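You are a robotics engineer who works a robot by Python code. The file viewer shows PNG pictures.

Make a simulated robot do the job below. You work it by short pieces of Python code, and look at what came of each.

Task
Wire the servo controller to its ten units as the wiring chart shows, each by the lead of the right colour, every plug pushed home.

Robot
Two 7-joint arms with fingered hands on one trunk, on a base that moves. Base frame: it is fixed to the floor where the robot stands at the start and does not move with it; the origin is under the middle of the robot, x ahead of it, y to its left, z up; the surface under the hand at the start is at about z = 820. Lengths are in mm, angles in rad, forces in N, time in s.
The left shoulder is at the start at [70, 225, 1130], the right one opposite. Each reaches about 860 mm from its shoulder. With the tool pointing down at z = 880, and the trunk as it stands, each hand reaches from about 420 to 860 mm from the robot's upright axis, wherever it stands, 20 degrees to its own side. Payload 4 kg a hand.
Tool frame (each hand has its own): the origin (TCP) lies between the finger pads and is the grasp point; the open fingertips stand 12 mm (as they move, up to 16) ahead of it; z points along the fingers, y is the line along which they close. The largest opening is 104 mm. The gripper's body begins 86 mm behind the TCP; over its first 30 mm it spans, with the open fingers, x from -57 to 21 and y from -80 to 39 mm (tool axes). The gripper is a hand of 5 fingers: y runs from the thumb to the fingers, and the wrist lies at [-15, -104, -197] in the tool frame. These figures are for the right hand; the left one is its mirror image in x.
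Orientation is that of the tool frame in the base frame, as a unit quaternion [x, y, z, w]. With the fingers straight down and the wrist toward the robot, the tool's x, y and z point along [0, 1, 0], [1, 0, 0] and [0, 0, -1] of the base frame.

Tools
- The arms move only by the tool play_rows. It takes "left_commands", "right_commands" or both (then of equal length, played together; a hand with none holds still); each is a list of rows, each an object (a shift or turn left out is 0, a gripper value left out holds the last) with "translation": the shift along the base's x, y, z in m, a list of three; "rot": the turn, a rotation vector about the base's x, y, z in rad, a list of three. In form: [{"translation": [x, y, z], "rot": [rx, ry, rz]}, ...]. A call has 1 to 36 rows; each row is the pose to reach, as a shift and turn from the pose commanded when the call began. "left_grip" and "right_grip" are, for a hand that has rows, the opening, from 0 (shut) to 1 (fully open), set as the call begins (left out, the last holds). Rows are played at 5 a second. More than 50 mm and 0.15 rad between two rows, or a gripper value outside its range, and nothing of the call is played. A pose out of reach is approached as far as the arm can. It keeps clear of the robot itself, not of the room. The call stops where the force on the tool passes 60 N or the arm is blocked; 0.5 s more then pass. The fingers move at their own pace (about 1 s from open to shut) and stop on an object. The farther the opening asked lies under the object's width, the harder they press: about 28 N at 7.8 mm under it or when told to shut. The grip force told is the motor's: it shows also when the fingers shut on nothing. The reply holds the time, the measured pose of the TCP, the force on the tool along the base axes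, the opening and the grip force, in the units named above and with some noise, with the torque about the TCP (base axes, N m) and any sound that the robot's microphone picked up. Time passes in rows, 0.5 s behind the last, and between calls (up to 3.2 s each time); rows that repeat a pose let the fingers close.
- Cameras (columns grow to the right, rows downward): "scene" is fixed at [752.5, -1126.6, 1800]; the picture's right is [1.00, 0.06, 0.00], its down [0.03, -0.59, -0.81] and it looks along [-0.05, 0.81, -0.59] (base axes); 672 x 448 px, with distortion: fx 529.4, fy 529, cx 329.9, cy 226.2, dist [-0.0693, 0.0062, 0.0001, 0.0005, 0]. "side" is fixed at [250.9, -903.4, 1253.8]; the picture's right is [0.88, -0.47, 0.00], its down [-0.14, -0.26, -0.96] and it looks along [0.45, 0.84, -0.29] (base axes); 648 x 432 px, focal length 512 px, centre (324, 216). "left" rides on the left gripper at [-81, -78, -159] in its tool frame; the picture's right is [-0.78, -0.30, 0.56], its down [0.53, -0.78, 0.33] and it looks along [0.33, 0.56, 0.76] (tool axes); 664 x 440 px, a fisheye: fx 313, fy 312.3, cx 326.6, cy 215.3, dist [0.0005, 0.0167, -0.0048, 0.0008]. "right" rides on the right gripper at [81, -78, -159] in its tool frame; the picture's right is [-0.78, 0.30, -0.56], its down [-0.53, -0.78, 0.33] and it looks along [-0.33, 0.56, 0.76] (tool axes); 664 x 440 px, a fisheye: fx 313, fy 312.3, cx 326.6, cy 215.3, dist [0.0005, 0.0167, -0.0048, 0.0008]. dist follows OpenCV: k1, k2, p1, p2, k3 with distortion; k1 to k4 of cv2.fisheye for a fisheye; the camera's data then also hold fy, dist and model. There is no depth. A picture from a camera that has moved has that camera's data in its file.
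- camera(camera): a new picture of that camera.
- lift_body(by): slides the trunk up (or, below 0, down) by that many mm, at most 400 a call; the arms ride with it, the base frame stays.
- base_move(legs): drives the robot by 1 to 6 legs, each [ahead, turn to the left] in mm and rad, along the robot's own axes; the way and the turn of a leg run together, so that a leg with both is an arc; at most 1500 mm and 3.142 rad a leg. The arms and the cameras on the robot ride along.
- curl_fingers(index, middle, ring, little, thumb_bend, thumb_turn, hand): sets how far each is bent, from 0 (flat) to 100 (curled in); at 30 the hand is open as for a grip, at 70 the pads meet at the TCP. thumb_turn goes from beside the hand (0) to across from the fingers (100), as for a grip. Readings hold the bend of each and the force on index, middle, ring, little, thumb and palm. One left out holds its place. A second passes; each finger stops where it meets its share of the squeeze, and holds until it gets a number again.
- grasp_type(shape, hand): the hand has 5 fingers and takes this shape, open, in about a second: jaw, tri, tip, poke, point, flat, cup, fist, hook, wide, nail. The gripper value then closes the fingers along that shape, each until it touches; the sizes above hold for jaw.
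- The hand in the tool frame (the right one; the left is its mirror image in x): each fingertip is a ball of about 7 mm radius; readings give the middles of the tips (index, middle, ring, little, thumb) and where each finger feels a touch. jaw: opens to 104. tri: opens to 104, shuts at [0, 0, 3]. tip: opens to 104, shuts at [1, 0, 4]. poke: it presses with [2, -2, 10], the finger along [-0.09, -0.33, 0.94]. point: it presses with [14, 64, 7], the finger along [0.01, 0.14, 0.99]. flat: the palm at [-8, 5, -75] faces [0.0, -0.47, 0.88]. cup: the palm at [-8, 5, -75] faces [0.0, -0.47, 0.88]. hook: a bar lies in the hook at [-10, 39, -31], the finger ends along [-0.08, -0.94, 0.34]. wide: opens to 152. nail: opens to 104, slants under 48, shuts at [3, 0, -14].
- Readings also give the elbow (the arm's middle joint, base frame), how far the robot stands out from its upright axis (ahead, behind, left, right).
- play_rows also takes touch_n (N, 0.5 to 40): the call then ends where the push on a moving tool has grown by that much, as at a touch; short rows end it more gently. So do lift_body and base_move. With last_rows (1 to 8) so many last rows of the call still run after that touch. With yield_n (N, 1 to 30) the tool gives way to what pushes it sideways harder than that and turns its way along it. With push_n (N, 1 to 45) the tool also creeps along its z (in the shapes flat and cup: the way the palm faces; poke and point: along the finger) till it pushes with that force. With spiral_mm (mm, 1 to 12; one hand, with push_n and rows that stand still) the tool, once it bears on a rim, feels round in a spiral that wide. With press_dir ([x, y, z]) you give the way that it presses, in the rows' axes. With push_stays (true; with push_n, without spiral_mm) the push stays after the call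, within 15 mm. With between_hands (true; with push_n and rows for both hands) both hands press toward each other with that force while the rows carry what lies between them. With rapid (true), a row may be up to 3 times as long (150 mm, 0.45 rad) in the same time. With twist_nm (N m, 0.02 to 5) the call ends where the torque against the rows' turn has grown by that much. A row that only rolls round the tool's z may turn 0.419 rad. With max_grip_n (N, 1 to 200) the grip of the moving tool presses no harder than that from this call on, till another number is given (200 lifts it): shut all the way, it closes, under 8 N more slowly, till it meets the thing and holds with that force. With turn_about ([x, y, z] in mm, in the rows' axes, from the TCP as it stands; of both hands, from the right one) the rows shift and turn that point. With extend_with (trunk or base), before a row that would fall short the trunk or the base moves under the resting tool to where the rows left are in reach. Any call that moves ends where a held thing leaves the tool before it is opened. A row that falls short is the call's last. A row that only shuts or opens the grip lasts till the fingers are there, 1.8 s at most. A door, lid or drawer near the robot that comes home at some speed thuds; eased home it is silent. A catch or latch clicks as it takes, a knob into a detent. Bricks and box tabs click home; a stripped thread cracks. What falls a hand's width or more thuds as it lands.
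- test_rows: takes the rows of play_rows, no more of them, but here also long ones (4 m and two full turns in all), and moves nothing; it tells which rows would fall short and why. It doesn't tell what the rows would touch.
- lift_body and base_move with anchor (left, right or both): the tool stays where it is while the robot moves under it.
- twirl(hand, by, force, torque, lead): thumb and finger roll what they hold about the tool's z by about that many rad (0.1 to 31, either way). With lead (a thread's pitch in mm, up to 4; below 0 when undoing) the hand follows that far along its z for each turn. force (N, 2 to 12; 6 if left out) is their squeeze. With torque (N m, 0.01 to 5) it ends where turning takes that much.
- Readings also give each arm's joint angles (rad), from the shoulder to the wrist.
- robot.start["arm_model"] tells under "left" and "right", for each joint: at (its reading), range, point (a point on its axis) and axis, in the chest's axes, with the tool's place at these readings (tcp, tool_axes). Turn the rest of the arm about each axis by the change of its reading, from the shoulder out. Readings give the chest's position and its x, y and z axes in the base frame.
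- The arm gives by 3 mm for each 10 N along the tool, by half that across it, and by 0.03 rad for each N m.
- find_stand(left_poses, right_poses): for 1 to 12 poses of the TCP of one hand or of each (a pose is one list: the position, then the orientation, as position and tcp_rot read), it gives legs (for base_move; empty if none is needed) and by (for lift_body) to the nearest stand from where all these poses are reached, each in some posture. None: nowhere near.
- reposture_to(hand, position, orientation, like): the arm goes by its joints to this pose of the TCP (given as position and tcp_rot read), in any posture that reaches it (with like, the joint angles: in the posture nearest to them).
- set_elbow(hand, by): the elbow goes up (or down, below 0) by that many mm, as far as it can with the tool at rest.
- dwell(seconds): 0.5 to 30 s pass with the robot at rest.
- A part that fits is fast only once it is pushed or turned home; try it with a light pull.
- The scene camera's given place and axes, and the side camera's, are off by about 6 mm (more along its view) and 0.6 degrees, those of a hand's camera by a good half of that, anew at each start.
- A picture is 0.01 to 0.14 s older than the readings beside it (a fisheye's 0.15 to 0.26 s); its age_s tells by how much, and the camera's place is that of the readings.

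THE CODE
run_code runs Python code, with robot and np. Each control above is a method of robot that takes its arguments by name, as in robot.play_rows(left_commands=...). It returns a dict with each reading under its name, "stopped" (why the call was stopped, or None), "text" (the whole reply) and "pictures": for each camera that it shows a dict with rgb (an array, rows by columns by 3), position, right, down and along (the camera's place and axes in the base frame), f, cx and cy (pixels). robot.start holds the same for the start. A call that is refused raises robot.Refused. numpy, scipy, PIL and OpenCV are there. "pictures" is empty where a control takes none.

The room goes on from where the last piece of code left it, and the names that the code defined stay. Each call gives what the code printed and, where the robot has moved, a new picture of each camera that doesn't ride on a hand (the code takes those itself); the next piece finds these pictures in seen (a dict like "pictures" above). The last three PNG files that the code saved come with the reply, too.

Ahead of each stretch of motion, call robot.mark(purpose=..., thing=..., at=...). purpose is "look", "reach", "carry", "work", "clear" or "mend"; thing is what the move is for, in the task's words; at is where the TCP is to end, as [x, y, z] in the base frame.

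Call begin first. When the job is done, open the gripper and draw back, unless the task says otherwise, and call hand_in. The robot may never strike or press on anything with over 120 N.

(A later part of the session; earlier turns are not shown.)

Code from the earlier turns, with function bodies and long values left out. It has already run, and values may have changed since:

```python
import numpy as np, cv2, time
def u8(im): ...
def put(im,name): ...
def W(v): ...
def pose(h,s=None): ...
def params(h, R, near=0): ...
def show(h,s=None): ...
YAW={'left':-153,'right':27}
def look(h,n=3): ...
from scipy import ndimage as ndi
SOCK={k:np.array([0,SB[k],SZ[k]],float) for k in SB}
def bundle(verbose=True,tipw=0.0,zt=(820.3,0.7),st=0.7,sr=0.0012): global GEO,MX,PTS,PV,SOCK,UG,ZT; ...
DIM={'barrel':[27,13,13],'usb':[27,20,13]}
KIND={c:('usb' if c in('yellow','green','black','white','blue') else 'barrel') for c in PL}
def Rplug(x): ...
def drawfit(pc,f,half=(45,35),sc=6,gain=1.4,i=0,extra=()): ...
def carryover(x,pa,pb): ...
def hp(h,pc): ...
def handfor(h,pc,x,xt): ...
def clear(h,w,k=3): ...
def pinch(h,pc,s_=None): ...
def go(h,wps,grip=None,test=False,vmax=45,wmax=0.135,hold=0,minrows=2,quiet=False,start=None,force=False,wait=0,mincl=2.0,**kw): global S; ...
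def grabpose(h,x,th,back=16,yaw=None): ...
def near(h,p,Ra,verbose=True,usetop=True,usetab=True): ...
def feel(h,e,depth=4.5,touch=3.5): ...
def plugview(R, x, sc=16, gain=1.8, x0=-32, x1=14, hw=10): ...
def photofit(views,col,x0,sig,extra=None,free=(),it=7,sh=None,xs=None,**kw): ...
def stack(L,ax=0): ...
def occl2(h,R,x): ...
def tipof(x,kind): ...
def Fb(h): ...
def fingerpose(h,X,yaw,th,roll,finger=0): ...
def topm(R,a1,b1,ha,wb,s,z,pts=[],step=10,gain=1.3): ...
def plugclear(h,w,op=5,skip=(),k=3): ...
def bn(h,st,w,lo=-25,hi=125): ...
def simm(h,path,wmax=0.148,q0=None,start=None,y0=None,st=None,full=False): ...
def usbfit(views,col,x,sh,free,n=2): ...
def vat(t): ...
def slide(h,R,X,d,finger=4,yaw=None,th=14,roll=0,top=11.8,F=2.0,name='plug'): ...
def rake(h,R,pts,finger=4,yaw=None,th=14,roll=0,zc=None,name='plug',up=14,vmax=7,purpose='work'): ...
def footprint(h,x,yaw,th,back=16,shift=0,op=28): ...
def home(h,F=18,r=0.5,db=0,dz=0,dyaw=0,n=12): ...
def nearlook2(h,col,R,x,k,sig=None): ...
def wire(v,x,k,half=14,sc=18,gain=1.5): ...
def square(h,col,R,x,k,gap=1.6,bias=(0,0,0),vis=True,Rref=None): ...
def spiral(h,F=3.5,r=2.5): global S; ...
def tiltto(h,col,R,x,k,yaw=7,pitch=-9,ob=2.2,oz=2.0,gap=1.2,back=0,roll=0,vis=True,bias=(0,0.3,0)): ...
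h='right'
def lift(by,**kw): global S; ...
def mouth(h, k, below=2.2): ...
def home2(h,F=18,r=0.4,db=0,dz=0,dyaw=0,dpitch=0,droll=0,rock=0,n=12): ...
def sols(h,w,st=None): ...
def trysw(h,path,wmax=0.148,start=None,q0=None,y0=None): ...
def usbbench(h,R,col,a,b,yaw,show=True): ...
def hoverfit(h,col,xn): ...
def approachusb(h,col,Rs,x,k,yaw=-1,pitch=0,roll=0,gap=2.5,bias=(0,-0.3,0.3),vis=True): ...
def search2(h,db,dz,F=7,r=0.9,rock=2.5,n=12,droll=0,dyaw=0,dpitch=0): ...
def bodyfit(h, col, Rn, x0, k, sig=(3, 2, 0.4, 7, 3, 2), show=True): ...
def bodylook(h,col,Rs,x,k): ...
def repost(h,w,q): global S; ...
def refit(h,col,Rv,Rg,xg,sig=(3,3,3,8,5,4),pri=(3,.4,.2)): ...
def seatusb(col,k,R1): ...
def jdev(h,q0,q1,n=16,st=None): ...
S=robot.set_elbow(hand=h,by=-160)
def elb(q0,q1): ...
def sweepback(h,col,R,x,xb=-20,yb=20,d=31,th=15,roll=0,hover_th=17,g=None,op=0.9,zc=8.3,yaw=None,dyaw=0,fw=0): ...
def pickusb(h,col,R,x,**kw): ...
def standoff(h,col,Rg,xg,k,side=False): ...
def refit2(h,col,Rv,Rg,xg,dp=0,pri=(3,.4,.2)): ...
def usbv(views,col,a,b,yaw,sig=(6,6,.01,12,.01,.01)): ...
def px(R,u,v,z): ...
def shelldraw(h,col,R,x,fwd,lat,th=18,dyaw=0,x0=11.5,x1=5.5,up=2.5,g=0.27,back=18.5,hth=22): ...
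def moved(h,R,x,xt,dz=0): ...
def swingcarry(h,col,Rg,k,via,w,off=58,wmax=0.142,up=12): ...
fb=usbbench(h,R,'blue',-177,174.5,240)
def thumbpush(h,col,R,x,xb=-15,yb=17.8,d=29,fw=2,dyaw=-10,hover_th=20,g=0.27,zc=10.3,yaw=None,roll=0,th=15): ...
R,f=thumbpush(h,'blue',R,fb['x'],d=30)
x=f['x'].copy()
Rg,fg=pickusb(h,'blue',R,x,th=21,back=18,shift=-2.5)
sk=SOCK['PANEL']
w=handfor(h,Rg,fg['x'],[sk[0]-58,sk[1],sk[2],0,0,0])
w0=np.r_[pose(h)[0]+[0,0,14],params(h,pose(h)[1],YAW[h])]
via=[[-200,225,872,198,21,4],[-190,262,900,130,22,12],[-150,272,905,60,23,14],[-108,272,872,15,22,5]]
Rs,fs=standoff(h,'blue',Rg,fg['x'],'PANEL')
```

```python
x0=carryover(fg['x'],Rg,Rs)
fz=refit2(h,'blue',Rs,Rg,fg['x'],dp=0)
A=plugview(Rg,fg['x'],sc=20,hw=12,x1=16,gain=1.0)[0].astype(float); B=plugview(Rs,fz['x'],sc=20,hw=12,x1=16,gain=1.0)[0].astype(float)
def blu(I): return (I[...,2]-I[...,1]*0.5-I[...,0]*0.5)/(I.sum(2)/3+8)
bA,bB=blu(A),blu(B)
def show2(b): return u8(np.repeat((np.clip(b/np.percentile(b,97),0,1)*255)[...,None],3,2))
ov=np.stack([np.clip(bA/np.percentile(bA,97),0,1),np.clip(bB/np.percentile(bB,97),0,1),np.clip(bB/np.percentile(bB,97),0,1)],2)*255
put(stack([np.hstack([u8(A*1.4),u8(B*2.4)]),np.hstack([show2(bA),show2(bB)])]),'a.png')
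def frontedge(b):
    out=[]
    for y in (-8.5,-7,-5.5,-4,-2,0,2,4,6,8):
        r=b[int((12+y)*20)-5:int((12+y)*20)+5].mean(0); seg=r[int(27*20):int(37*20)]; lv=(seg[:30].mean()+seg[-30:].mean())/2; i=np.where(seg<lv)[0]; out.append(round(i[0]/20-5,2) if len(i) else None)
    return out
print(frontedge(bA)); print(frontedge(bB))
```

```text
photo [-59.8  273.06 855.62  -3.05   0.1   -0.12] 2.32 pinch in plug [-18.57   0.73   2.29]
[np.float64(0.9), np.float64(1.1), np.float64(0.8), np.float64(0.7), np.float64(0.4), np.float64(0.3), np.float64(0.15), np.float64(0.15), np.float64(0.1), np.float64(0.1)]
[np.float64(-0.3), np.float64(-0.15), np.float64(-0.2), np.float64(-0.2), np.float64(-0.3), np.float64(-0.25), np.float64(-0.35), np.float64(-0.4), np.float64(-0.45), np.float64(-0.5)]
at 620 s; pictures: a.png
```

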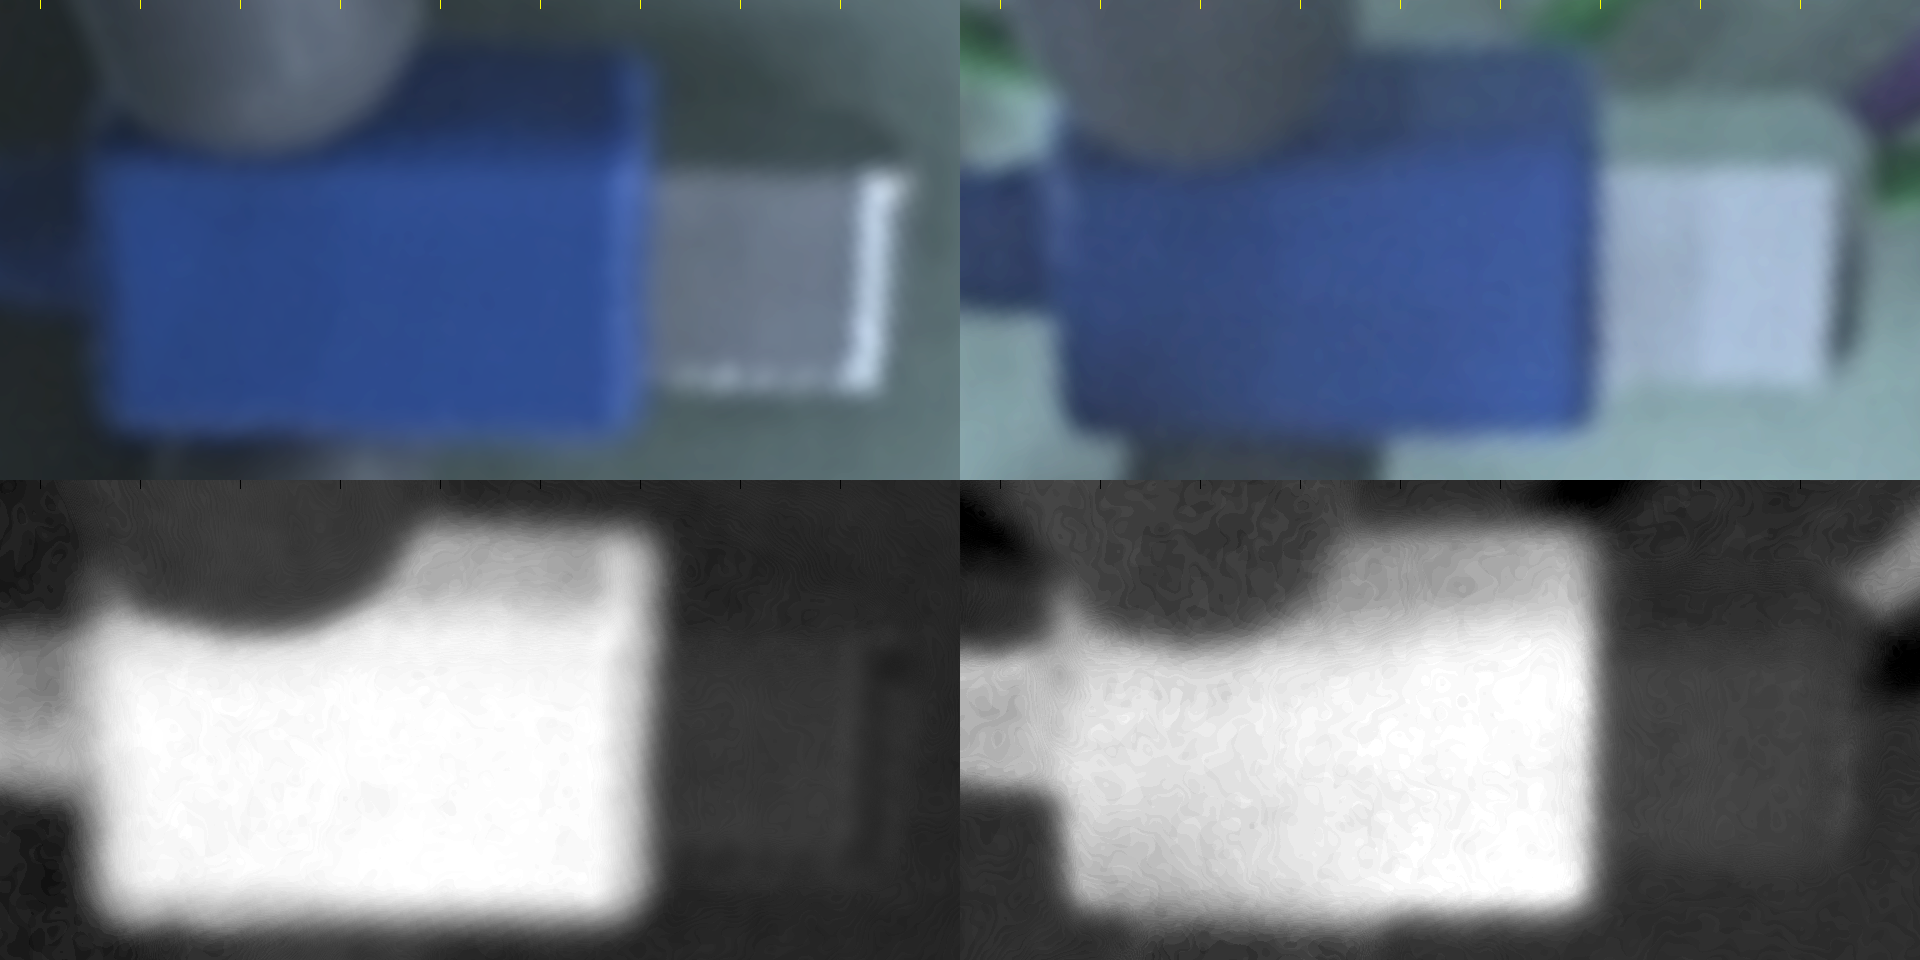

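```python
fs=refit2(h,'blue',Rs,Rg,fg['x'],dp=-2.3)
OFFP=Rplug(fs['x']).T@(pinch(h,Rs,Rs['S'])-fs['x'][:3])
Rn,fn,en=approachusb(h,'blue',Rs,fs['x'],'PANEL',yaw=-1.2,pitch=0.3,gap=3.6,bias=(0,-0.2,0.2))
```

```text
photo [-60.02 272.74 854.91  -4.11  -2.2   -0.12] 2.29 pinch in plug [-18.48   0.72   2.25]
to [-36.5  270.22 845.74   3.83  23.23  -0.31] home clearance [(13.0, 'tipT', 'PANEL'), (13.9, 'thIP', 'PANEL')] [(38.8, 'iPIP', 'TENSION'), (39.8, 'iDIP', 'TENSION')]
{'KNEEl': 0.7, 'KNEEr': -0.5, 'PANELl': -0.1, 'PANELr': -0.3, 'TENSIONl': -0.7, 'WIPERr': 0.7}
right t 622.1 p [-37.74 267.58 845.7 ] ypr [ 3.85 23.52  0.09] F [ 0.07 -0.35  0.7 ] T [0.04 0.02 0.03] open 10.1 grip 12.3 stopped None
   q [0.475, 0.23, 0.227, 0.963, -0.616, -1.714, 2.494] elbow [-338.14  132.81 1068.8 ] ff [13.4, 0.0, 0.0, 0.0, 13.4, 0.0] chest [-708.31   31.01 1345.6 ]
near [ 3.29  1.77 -2.54] [ 0.04 -0.06 -0.07] sd [0.17 0.16 0.2 ] {'KNEEf': -0.05, 'KNEEl': -0.0, 'KNEEr': -0.04, 'PANELf': -0.06, 'PANELl': 0.28, 'PANELr': -0.01, 'TENSIONf': 0.03, 'TENSIONl': -0.2} table 9 0.65
rigid [-20.3  269.68 856.31  -1.31   0.55   0.38] [-2.97 -1.19 -0.89] 
fit   [-20.31 269.4  855.87  -2.28  -0.95   0.68] 2.45 2220 tip-socket [-2.98 -1.67 -1.64]
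at 622 s; pictures: scene, side, b.png
```

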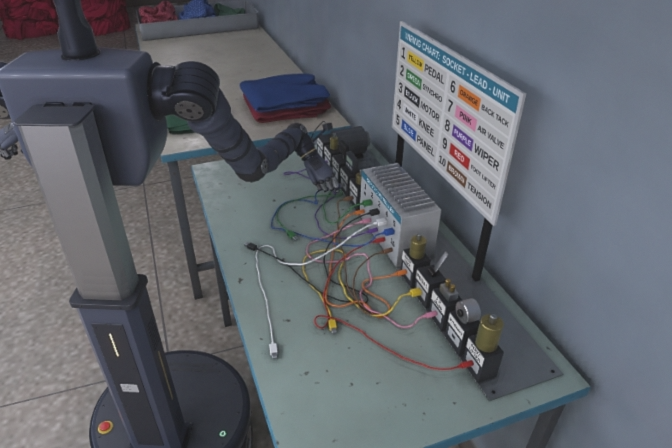

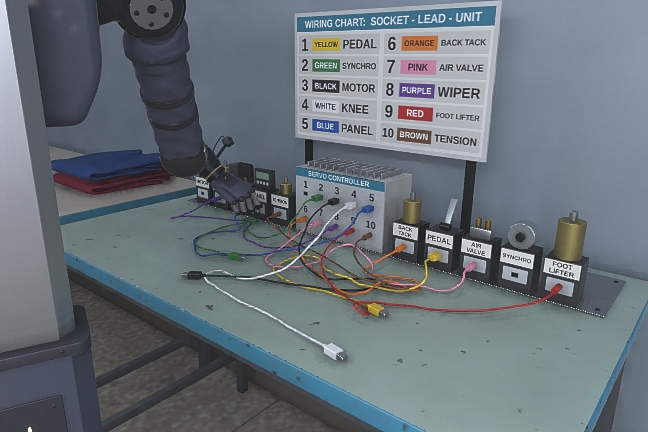

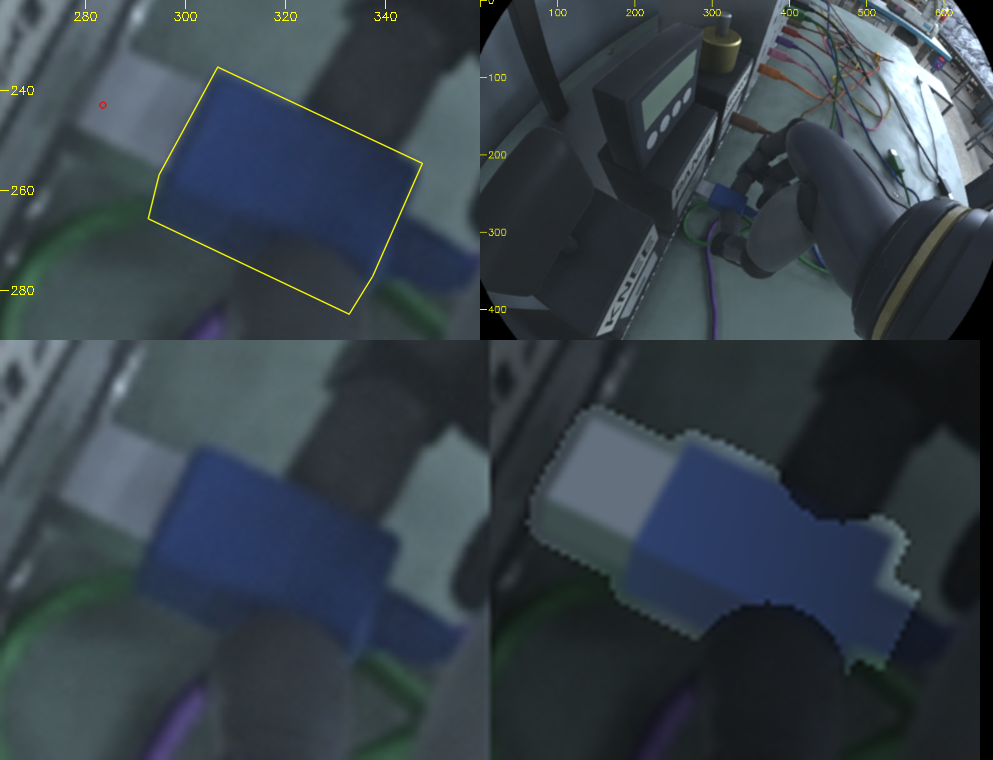

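```python
robot.mark(purpose='work',thing='blue plug into socket PANEL',at=W(pose(h)[0]+[15,1,1]).tolist())
e=np.array([-3.0,-1.05,-1.15]); F0=Fb(h); feel(h,e,depth=4.5,touch=3.5); dF=Fb(h)-F0; print('dF',dF)
Rn2,f2,e2=bodylook(h,'blue',Rs,fs['x'],'PANEL'); mouth(h,'PANEL')
```

```text
right t 624.2 p [-35.5  269.02 846.9 ] ypr [ 3.85 23.52  0.09] F [-0.71 -0.13 -0.4 ] T [0.03 0.01 0.03] open 10.9 grip 17.0 stopped stopped in row 7 (right hand): the force on the tool changed by as much as was asked; the commanded pose now lies on the row's line, as far along as the tool got
   q [0.487, 0.236, 0.227, 0.944, -0.616, -1.709, 2.494] elbow [-336.91  135.98 1067.9 ] ff [14.8, 0.0, 0.0, 0.1, 14.7, 0.0] chest [-708.76   30.98 1345.6 ]
   tips [6.5, 12.1, -13.2] [2.5, -15.3, -15.4] [[3.8, 6.4, -11.7], None, None, None, [3.2, -9.9, -11.8]]
   >> stopped in row 7 (right hand): the force on the tool changed by as much as was asked; the commanded pose now lies on the row's line, as far along as the tool got
dF [-0.64 -0.37 -0.38]
rigid tip-socket [ 0.62 -0.39  0.31]
body [-16.63 273.85 857.93   7.1    3.3    0.48] sd [0.08 0.11 0.19 0.44 0.74 1.02] 3.11 tip-socket [0.6  4.73 1.32] pinch in plug [-17.25  -0.05   3.7 ]
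   F [-0.71 -0.13 -0.4 ] mouth moment [25.  8. 33.] (+b: socket wants nose down; +z: wants nose left)
at 624 s; pictures: scene, side, b.png
```

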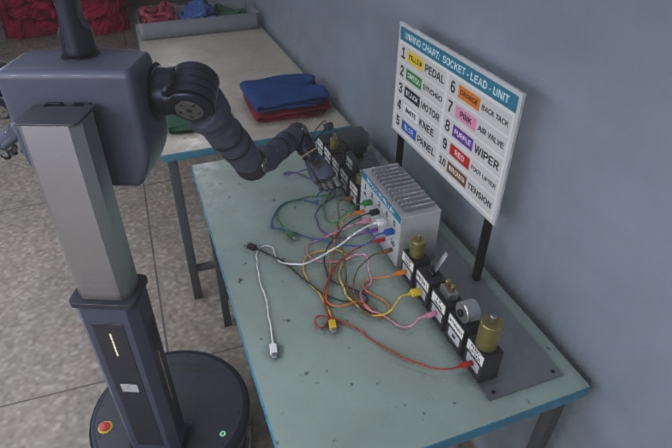

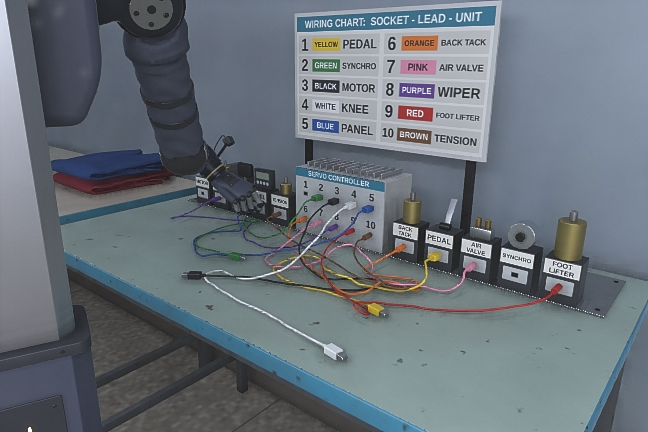

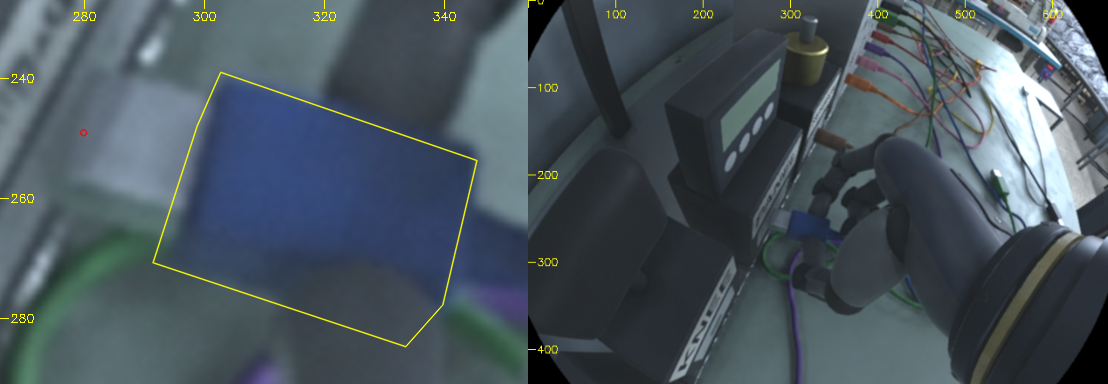

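```python
S=robot.dwell(seconds=0.5); show(h); print(S[h+'_fingertips'][0],S[h+'_fingertips'][4],S.get(h+'_touch'))
P=look(h,4); Rn2=near(h,P,Rs); Rn2['S']=P['S']
x=f2['x'].copy(); pp=pinch(h,Rn2)
for pr in (0.,3.,6.):
    y=x.copy(); y[4]=pr
    for _ in range(3):
        ff=photofit([(Rn2,occl2(h,Rn2,y))],'blue',y,(3,3,3,8,.01,3),xmin=-32,it=7,extra=lambda y:(Rplug(y).T@(pp-y[:3])-OFFP)/(4,.5,.5)); y=ff['x']
    print(y,round(ff['rms'],2),'tip',tipof(y,'usb')-SOCK['PANEL'],Rplug(y).T@(pp-y[:3]))
    if pr==3: f2=ff
put(stack([np.hstack([drawfit(Rn2,f2,(48,34),6,gain=2.2),plugview(Rn2,f2['x'],sc=17,hw=12,x1=16,gain=2.4)[0]]),f2['V'][0].pic(5,2.2)]),'b.png')
```

```text
right t 625.0 p [-35.25 269.35 846.9 ] ypr [ 3.85 23.52  0.09] F [-0.71 -0.13 -0.1 ] T [-0.01 -0.01  0.03] open 9.9 grip 15.4 stopped None
   q [0.487, 0.236, 0.227, 0.944, -0.616, -1.707, 2.494] elbow [-336.1   133.79 1073.3 ] ff [20.5, 0.0, 0.0, 0.0, 20.9, 0.0] chest [-708.53   30.99 1345.6 ]
[4.5, 12.1, -12.2] [2.5, -15.3, -15.4] [[2.0, 6.8, -10.3], None, None, None, [0.3, -8.5, -10.9]]
near [ 3.2   1.63 -1.7 ] [-0.06  0.02  0.03] sd [0.19 0.2  0.35] {'KNEEf': -0.05, 'KNEEr': -0.1, 'PANELf': -0.02, 'PANELl': 0.13, 'PANELr': -0.06, 'TENSIONf': 0.09, 'TENSIONl': -0.17} table 5 0.29
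[-17.21 273.15 856.52   9.7    0.    -1.99] 2.66 tip [-0.04  4.57 -0.79] [-17.47   1.33   3.29]
[-17.02 273.75 857.72  11.05   3.    -2.19] 2.61 tip [0.08 5.45 1.04] [-17.6    1.19   3.01]
[-16.91 274.21 858.24   9.24   6.    -2.04] 2.88 tip [0.21 5.53 2.18] [-17.69   0.18   3.39]
at 625 s; pictures: scene, side, b.png
```

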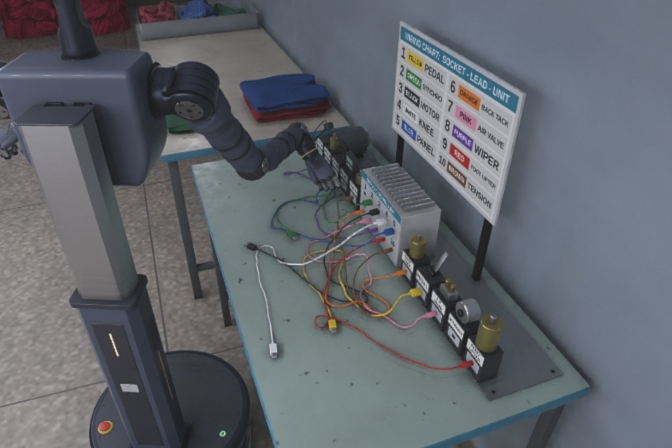

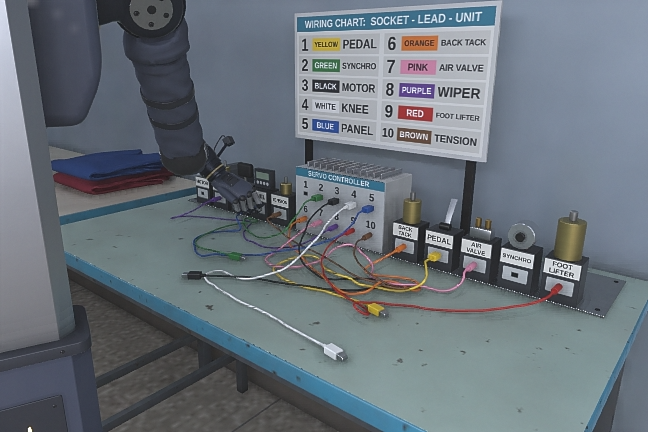

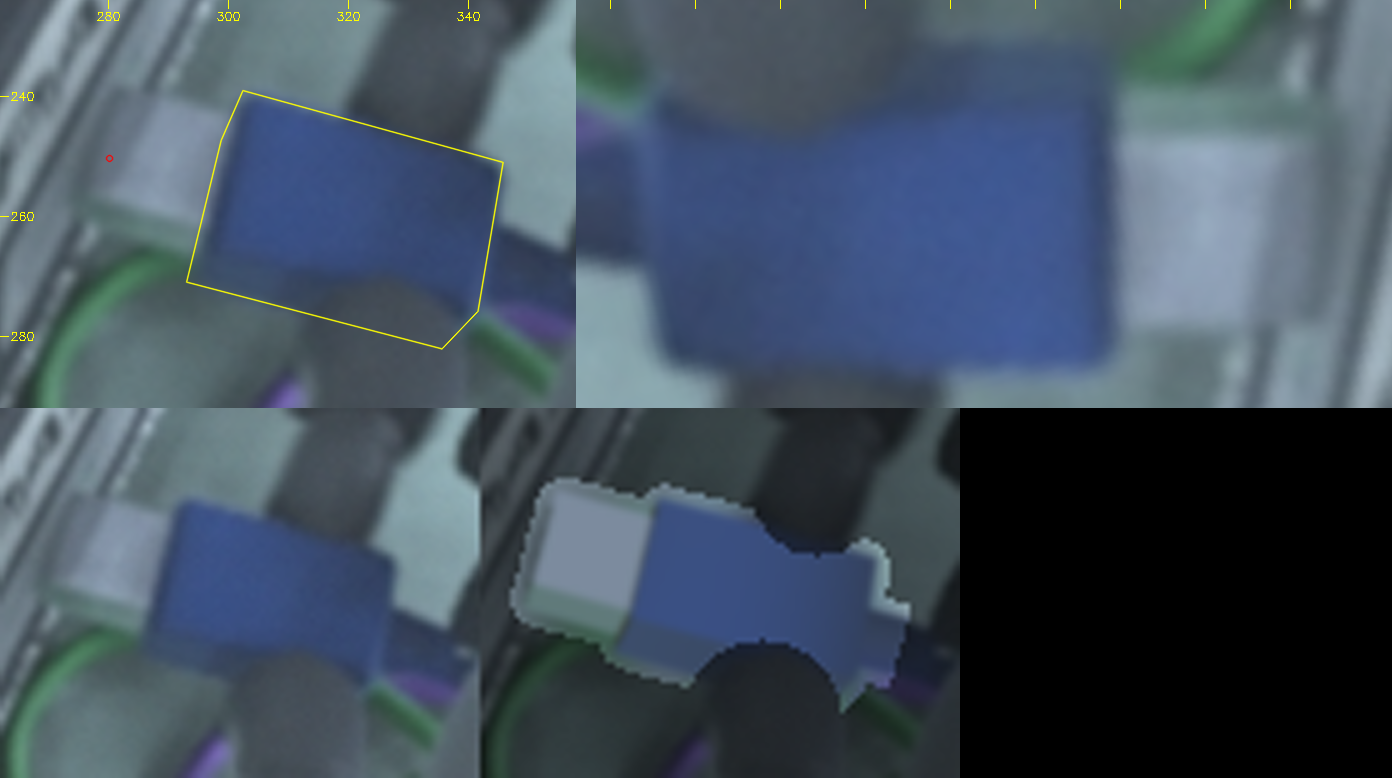

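```python
def remeasure(h,col,Rs,x,k,prs=(0.,3.),pick_=0):
    global S
    S=robot.dwell(seconds=0.5); show(h); print(S[h+'_fingertips'][0],S[h+'_fingertips'][4],S.get(h+'_touch'))
    P=look(h,4); Rn=near(h,P,Rs); Rn['S']=P['S']; pp=pinch(h,Rn); out=[]
    for pr in prs:
        y=np.array(x,float); y[4]=0 if pr is None else pr
        for _ in range(3):
            ff=photofit([(Rn,occl2(h,Rn,y))],col,y,(3,3,3,8,4 if pr is None else .01,3),xmin=-32,it=7,extra=lambda y:(Rplug(y).T@(pp-y[:3])-OFFP)/(4,.5,.4)); y=ff['x']
        print(y,round(ff['rms'],2),'tip',tipof(y,'usb')-SOCK[k],Rplug(y).T@(pp-y[:3])); out.append(ff)
    f=out[pick_]; put(stack([np.hstack([drawfit(Rn,f,(48,34),6,gain=2.2),plugview(Rn,f['x'],sc=17,hw=12,x1=16,gain=2.4)[0]]),f['V'][0].pic(5,2.2)]),'b.png'); return Rn,out
Rn2,fo=remeasure(h,'blue',Rs,f2['x'],'PANEL',prs=(None,0.,3.))
```

```text
right t 625.8 p [-35.38 269.3  847.  ] ypr [ 3.96 23.51  0.06] F [-1.56 -0.86  0.4 ] T [-0.03 -0.04  0.01] open 10.6 grip 12.6 stopped None
   q [0.487, 0.236, 0.227, 0.944, -0.616, -1.707, 2.494] elbow [-336.74  136.88 1071.3 ] ff [13.5, 0.0, 0.1, 0.1, 13.7, 0.0] chest [-708.76   30.98 1345.6 ]
[3.6, 12.0, -14.0] [2.4, -15.1, -15.0] [[2.6, 7.2, -12.0], None, None, None, [2.0, -9.2, -12.7]]
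near [ 3.58  2.06 -1.68] [-0.05  0.04  0.03] sd [0.18 0.2  0.34] {'KNEEf': -0.04, 'KNEEr': -0.09, 'PANELf': -0.03, 'PANELl': 0.16, 'PANELr': -0.08, 'TENSIONf': 0.06, 'TENSIONl': -0.12} table 6 0.36
[-18.   270.3  854.48  -2.34 -10.11  -1.96] 2.48 tip [-0.86 -0.78 -4.94] [-18.     0.67   2.74]
[-17.26 271.86 857.45   2.7    0.     0.94] 2.59 tip [0.07 1.83 0.14] [-17.93   0.8    2.85]
[-17.32 272.24 858.16   4.2    3.     2.06] 2.53 tip [-0.03  2.52  1.48] [-17.73   0.95   3.06]
at 626 s; pictures: scene, side, b.png
```

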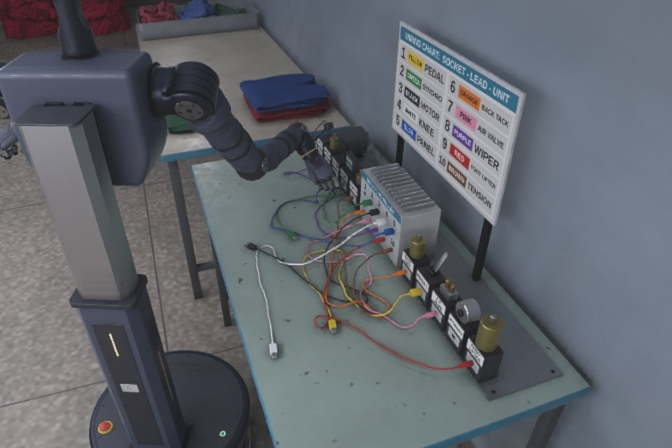

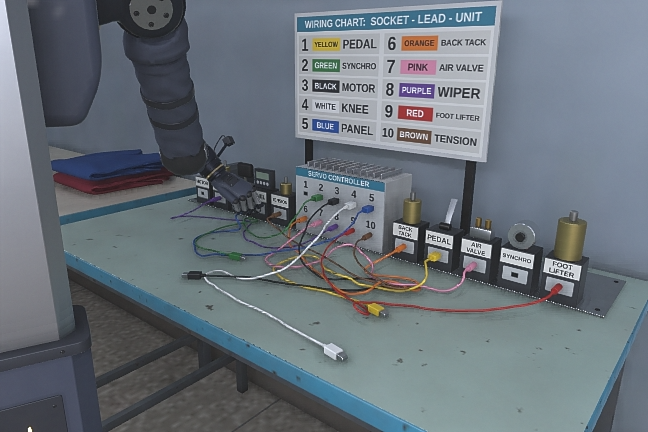

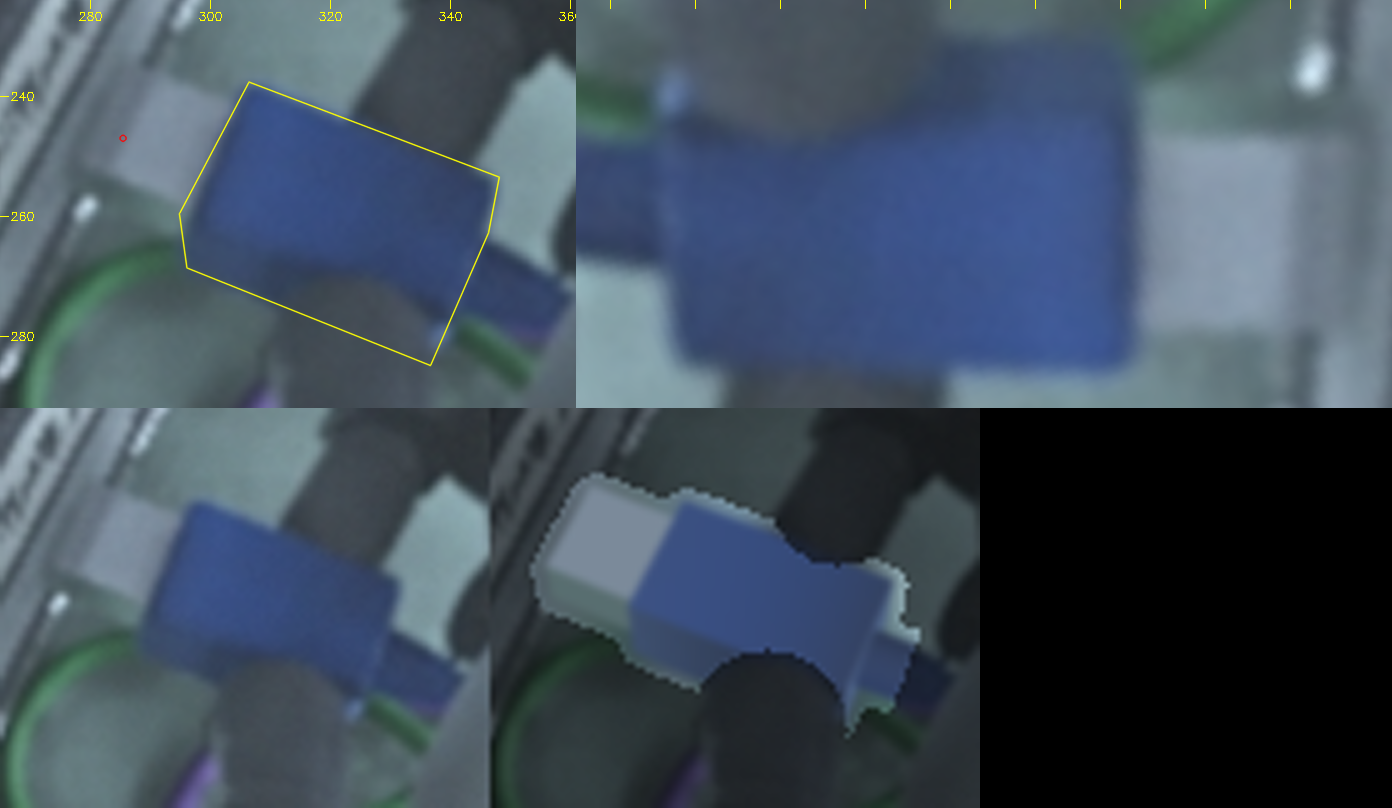

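```python
def sil(Rv,x):
    I,phi=plugview(Rv,x,sc=20,hw=12,x0=-32,x1=16,gain=1.0); I=I.astype(float); b=(I[...,2]-I[...,1]*0.5-I[...,0]*0.5)
    def edge(p,rising):
        g=np.gradient(ndi.gaussian_filter1d(p,4)); g=g if rising else -g; i=np.argmax(g); w=np.clip(g-.5*g[i],0,None)*(abs(np.arange(len(g))-i)<25); return (w*np.arange(len(g))).sum()/w.sum()/20
    row=lambda y:b[int((12+y)*20)-6:int((12+y)*20)+6].mean(0); col=lambda a:b[:,int((32+a)*20)-10:int((32+a)*20)+10].mean(1)
    fr=[edge(row(y)[540:740],False)-5 for y in (-8,-6.5,-5,-2,1,4,7)]; re=[edge(row(y)[40:180],True)-30 for y in (4.5,6,7.5)]
    tp=[edge(col(a)[:110],True)-12 for a in (-8,-5,-2.5)]; bt=[edge(col(a)[360:],False)+6 for a in (-24,-8,-3)]
    print('phi',round(phi,1),'front',np.round(fr,2),'rear',np.round(re,2),'top',np.round(tp,2),'bottom',np.round(bt,2)); return I
ims=[sil(Rg,fg['x']),sil(Rs,fz['x']),sil(Rn,fn['x']),sil(Rn2,fo[1]['x'])]
put(stack([np.hstack([u8(ims[0]*1.4),u8(ims[1]*2.4)]),np.hstack([u8(ims[2]*2.6),u8(ims[3]*2.6)])]),'a.png')
```

```text
phi 0.4 front [0.75 0.76 0.65 0.49 0.31 0.25 0.26] rear [-26.8  -26.88 -26.84] top [ -9.83 -11.57  -9.66] bottom [ 9.63  9.92 10.05]
phi -1.1 front [-0.19 -0.17 -0.22 -0.37 -0.32 -0.66 -0.56] rear [-27.35 -27.1  -26.96] top [ -9.86 -11.56  -9.75] bottom [9.57 9.81 9.85]
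phi -5.4 front [ 0.1   0.01 -0.24 -0.31 -0.43 -0.25 -0.17] rear [-26.83 -26.68 -26.61] top [-10.06 -11.56  -9.77] bottom [ 9.6   9.82 10.02]
phi -2.2 front [-0.19 -0.1  -0.24 -0.8  -0.58 -0.4  -0.28] rear [-27.33 -27.03 -27.25] top [ -9.6  -11.57  -9.48] bottom [ 9.64  9.88 10.02]
at 626 s; pictures: a.png
```

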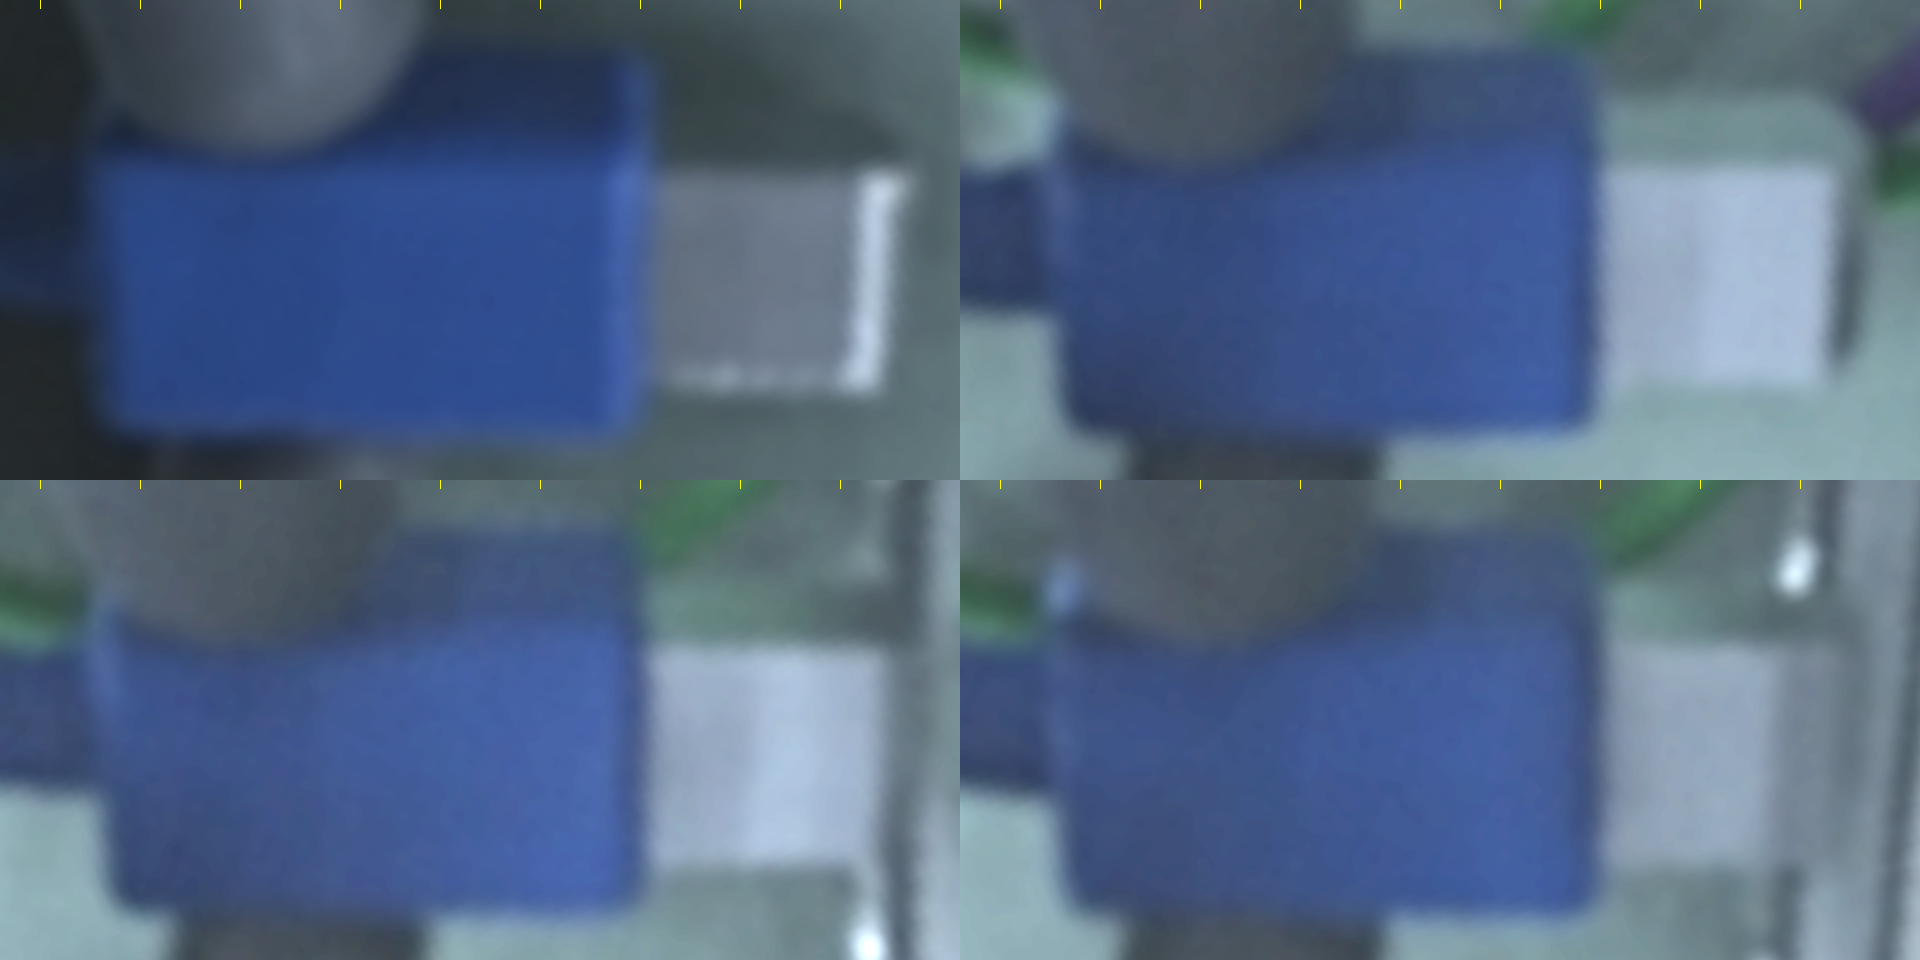

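```python
x=fo[1]['x'].copy(); x[5]=0; OFFP=Rplug(x).T@(pinch(h,Rn2,Rn2['S'])-x[:3])
xt=np.array([0,0,0,-0.5,0.3,0.]); xt[:3]=SOCK['PANEL']+[-1.8,-0.1,0.1]-Rplug(xt)@[12,0,0]
w=handfor(h,Rn2,x,xt); st=hp(h,Rn2); print(w,st[0])
go(h,[np.r_[st[0]+[-1.5,0,0],params(h,st[1],YAW[h])],w],start=st,vmax=3,wmax=0.04,hold=3)
Rn3,f3,e3=bodylook(h,'blue',Rn2,x,'PANEL'); print(S[h+'_fingertips'][0],S[h+'_fingertips'][4])
```

```text
[-33.94 270.02 845.64   0.55  23.86   0.09] [-32.06 270.45 845.82]
right t 627.1 p [-37.11 271.12 847.6 ] ypr [ 0.73 23.72  0.09] F [ 0.87 -0.26 -0.2 ] T [ 0.04  0.02 -0.01] open 10.6 grip 12.0 stopped None
   q [0.517, 0.232, 0.239, 0.899, -0.625, -1.723, 2.538] elbow [-332.14  142.1  1078.3 ] ff [13.2, 0.0, 0.0, 0.0, 13.3, 0.1] chest [-708.4    31.04 1345.6 ]
rigid tip-socket [-1.16  0.89  0.05]
body [-18.43 271.17 856.99  -1.41  -1.35   0.27] sd [0.08 0.18 0.29 0.48 0.81 0.72] 2.0 tip-socket [-1.1   0.28 -0.6 ] pinch in plug [-18.09   0.83   2.77]
[3.6, 12.0, -14.0] [2.4, -15.1, -15.0]
at 627 s; pictures: scene, side, b.png
```

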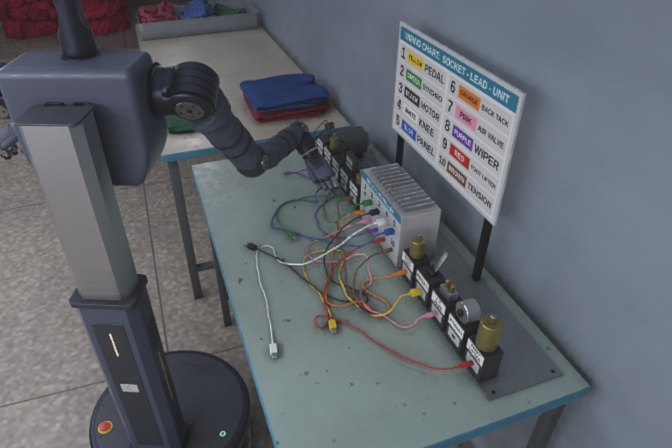

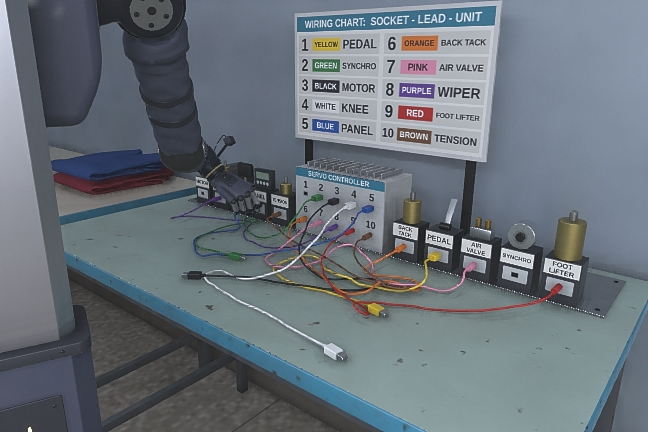

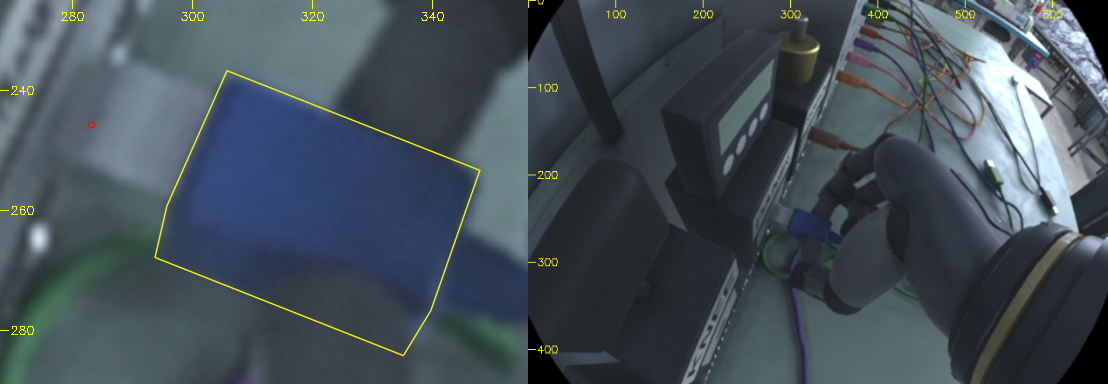

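```python
import inspect
h='right'
print(pose(h)[0], Fb(h))
search2(h,-0.5,0.2,F=5.5,r=0.9,rock=2,n=11)
print(S['text'][:600])
Rn4,f4,e4=bodylook(h,'blue',Rn2,x,'PANEL')
mouth(h,'PANEL')
```

```text
[-37.11 271.12 847.6 ] [0.03 0.1  0.31]
right t 629.7 p [-29.02 268.66 847.  ] ypr [ 0.35 23.69 -0.06] F [-4.18 -1.92 -0.9 ] T [ 0.04 -0.06 -0.07] open 10.1 grip 28.3 stopped None
   q [0.539, 0.246, 0.244, 0.859, -0.625, -1.705, 2.543] elbow [-325.5  145.7 1079.9] ff [25.5, 0.1, 0.0, 0.0, 23.5, 0.0] chest [-708.25   31.41 1345.4 ]
   tips [4.4, 11.9, -13.1] [2.3, -13.2, -14.7] [[1.5, 8.3, -9.5], None, None, None, [0.2, -9.3, -11.3]]
clock: 629.7
left_position: [-267.4, 223.5, 1027.7]
left_tcp_rot: [0.855, -0.503, -0.108, -0.067]
left_wrist_force: [0.8, -0.6, -0.4]
left_ft_torque: [-0.01, 0.01, -0.02]
left_opening: 27.0
left_grip_force: 0.0
left_shape: nail
left_bend: [71.0, 93.0, 95.0, 96.0, 50.0, 100.0]
left_finger forces: [0.0, 0.0, 0.0, 0.0, 0.0, 0.1]
left_fingertips: [[-2.1, 20.7, -13.2], [8.4, -4.8, -47.2], [25.0, -7.4, -55.8], [36.1, -8.4, -61.8], [-3.0, -20.8, -15.6]]
left_joint angles: [0.501, 1.347, -0.918, 2.293, 0.813, -2.005, 3.005]
left_elbow: [-371.3, 15.1, 1272.9]
right_position: [707.1, 382.1, 847.0]
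right
rigid tip-socket [ 6.07 -0.88  1.3 ]
body [-11.65 270.43 858.18   5.22   2.57   4.26] sd [0.06 0.11 0.19 0.36 0.59 0.76] 2.25 tip-socket [5.63 0.93 1.41] pinch in plug [-16.82   1.28   3.45]
   F [-4.18 -1.92 -0.9 ] mouth moment [ 17. -32. -27.] (+b: socket wants nose down; +z: wants nose left)
at 630 s; pictures: scene, side, b.png
```

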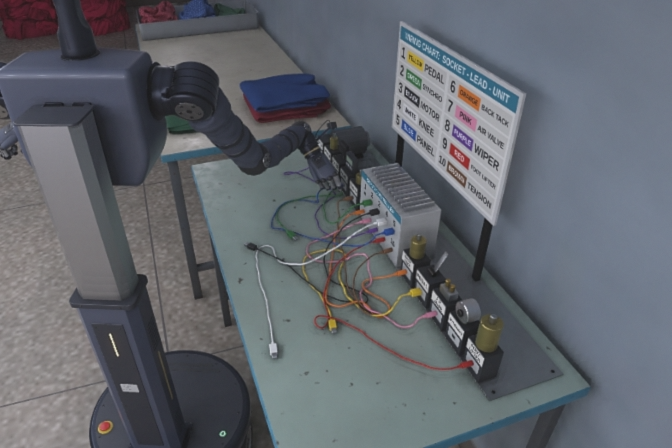

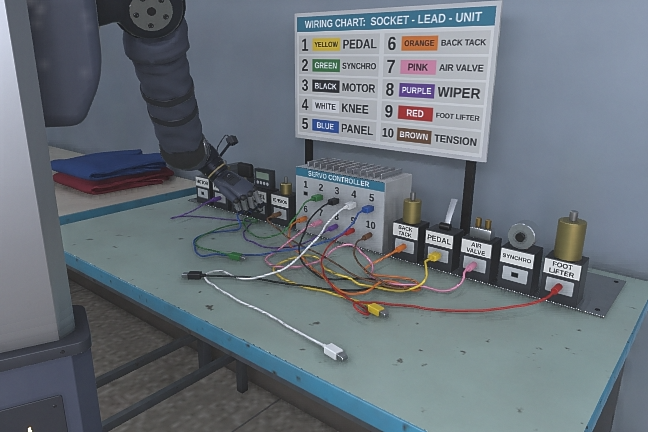

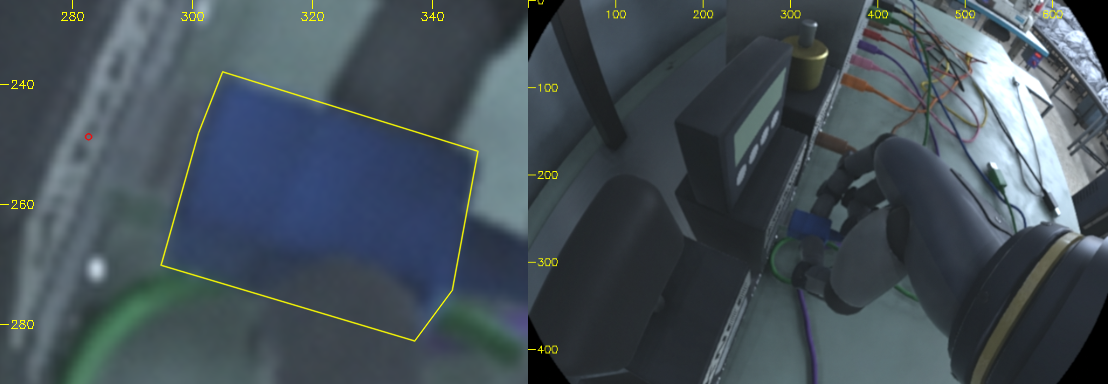

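```python
ok=home2(h,F=18.5,r=0.3,db=0.6,dyaw=-3,rock=1.5,n=13)
print('snap',ok)
print([l for l in S['text'].split('\n') if 'sound' in l or 'snap' in l or 'click' in l])
Rn5,f5,e5=bodylook(h,'blue',Rn4,f4['x'],'PANEL')
mouth(h,'PANEL')
```

```text
right t 632.4 p [-20.62 269.77 846.5 ] ypr [-2.41 23.46 -0.63] F [-18.59  -1.56  -0.2 ] T [ 0.06 -0.21 -0.06] open 9.6 grip 28.1 stopped None
   q [0.62, 0.267, 0.251, 0.71, -0.63, -1.677, 2.595] elbow [-312.1   161.41 1097.4 ] ff [28.2, 0.0, 0.0, 0.0, 26.8, 0.0] chest [-710.68   32.34 1344.4 ]
   tips [2.4, 13.1, -12.7] [0.7, -13.7, -14.7] [[0.9, 8.3, -10.6], None, None, None, [-2.5, -7.4, -11.1]]
   >> heard: snap
snap True
['heard: snap']
rigid tip-socket [13.56  0.8  -0.23]
body [ -6.38 270.66 856.83   3.77   5.44   4.24] sd [0.1  0.19 0.3  0.61 0.96 0.91] 2.02 tip-socket [10.88  0.85  0.66] pinch in plug [-15.65   1.55   3.06]
   F [-18.41  -1.8   -0.47] mouth moment [ 43. -16. -44.] (+b: socket wants nose down; +z: wants nose left)
at 632 s; pictures: scene, side, b.png
```

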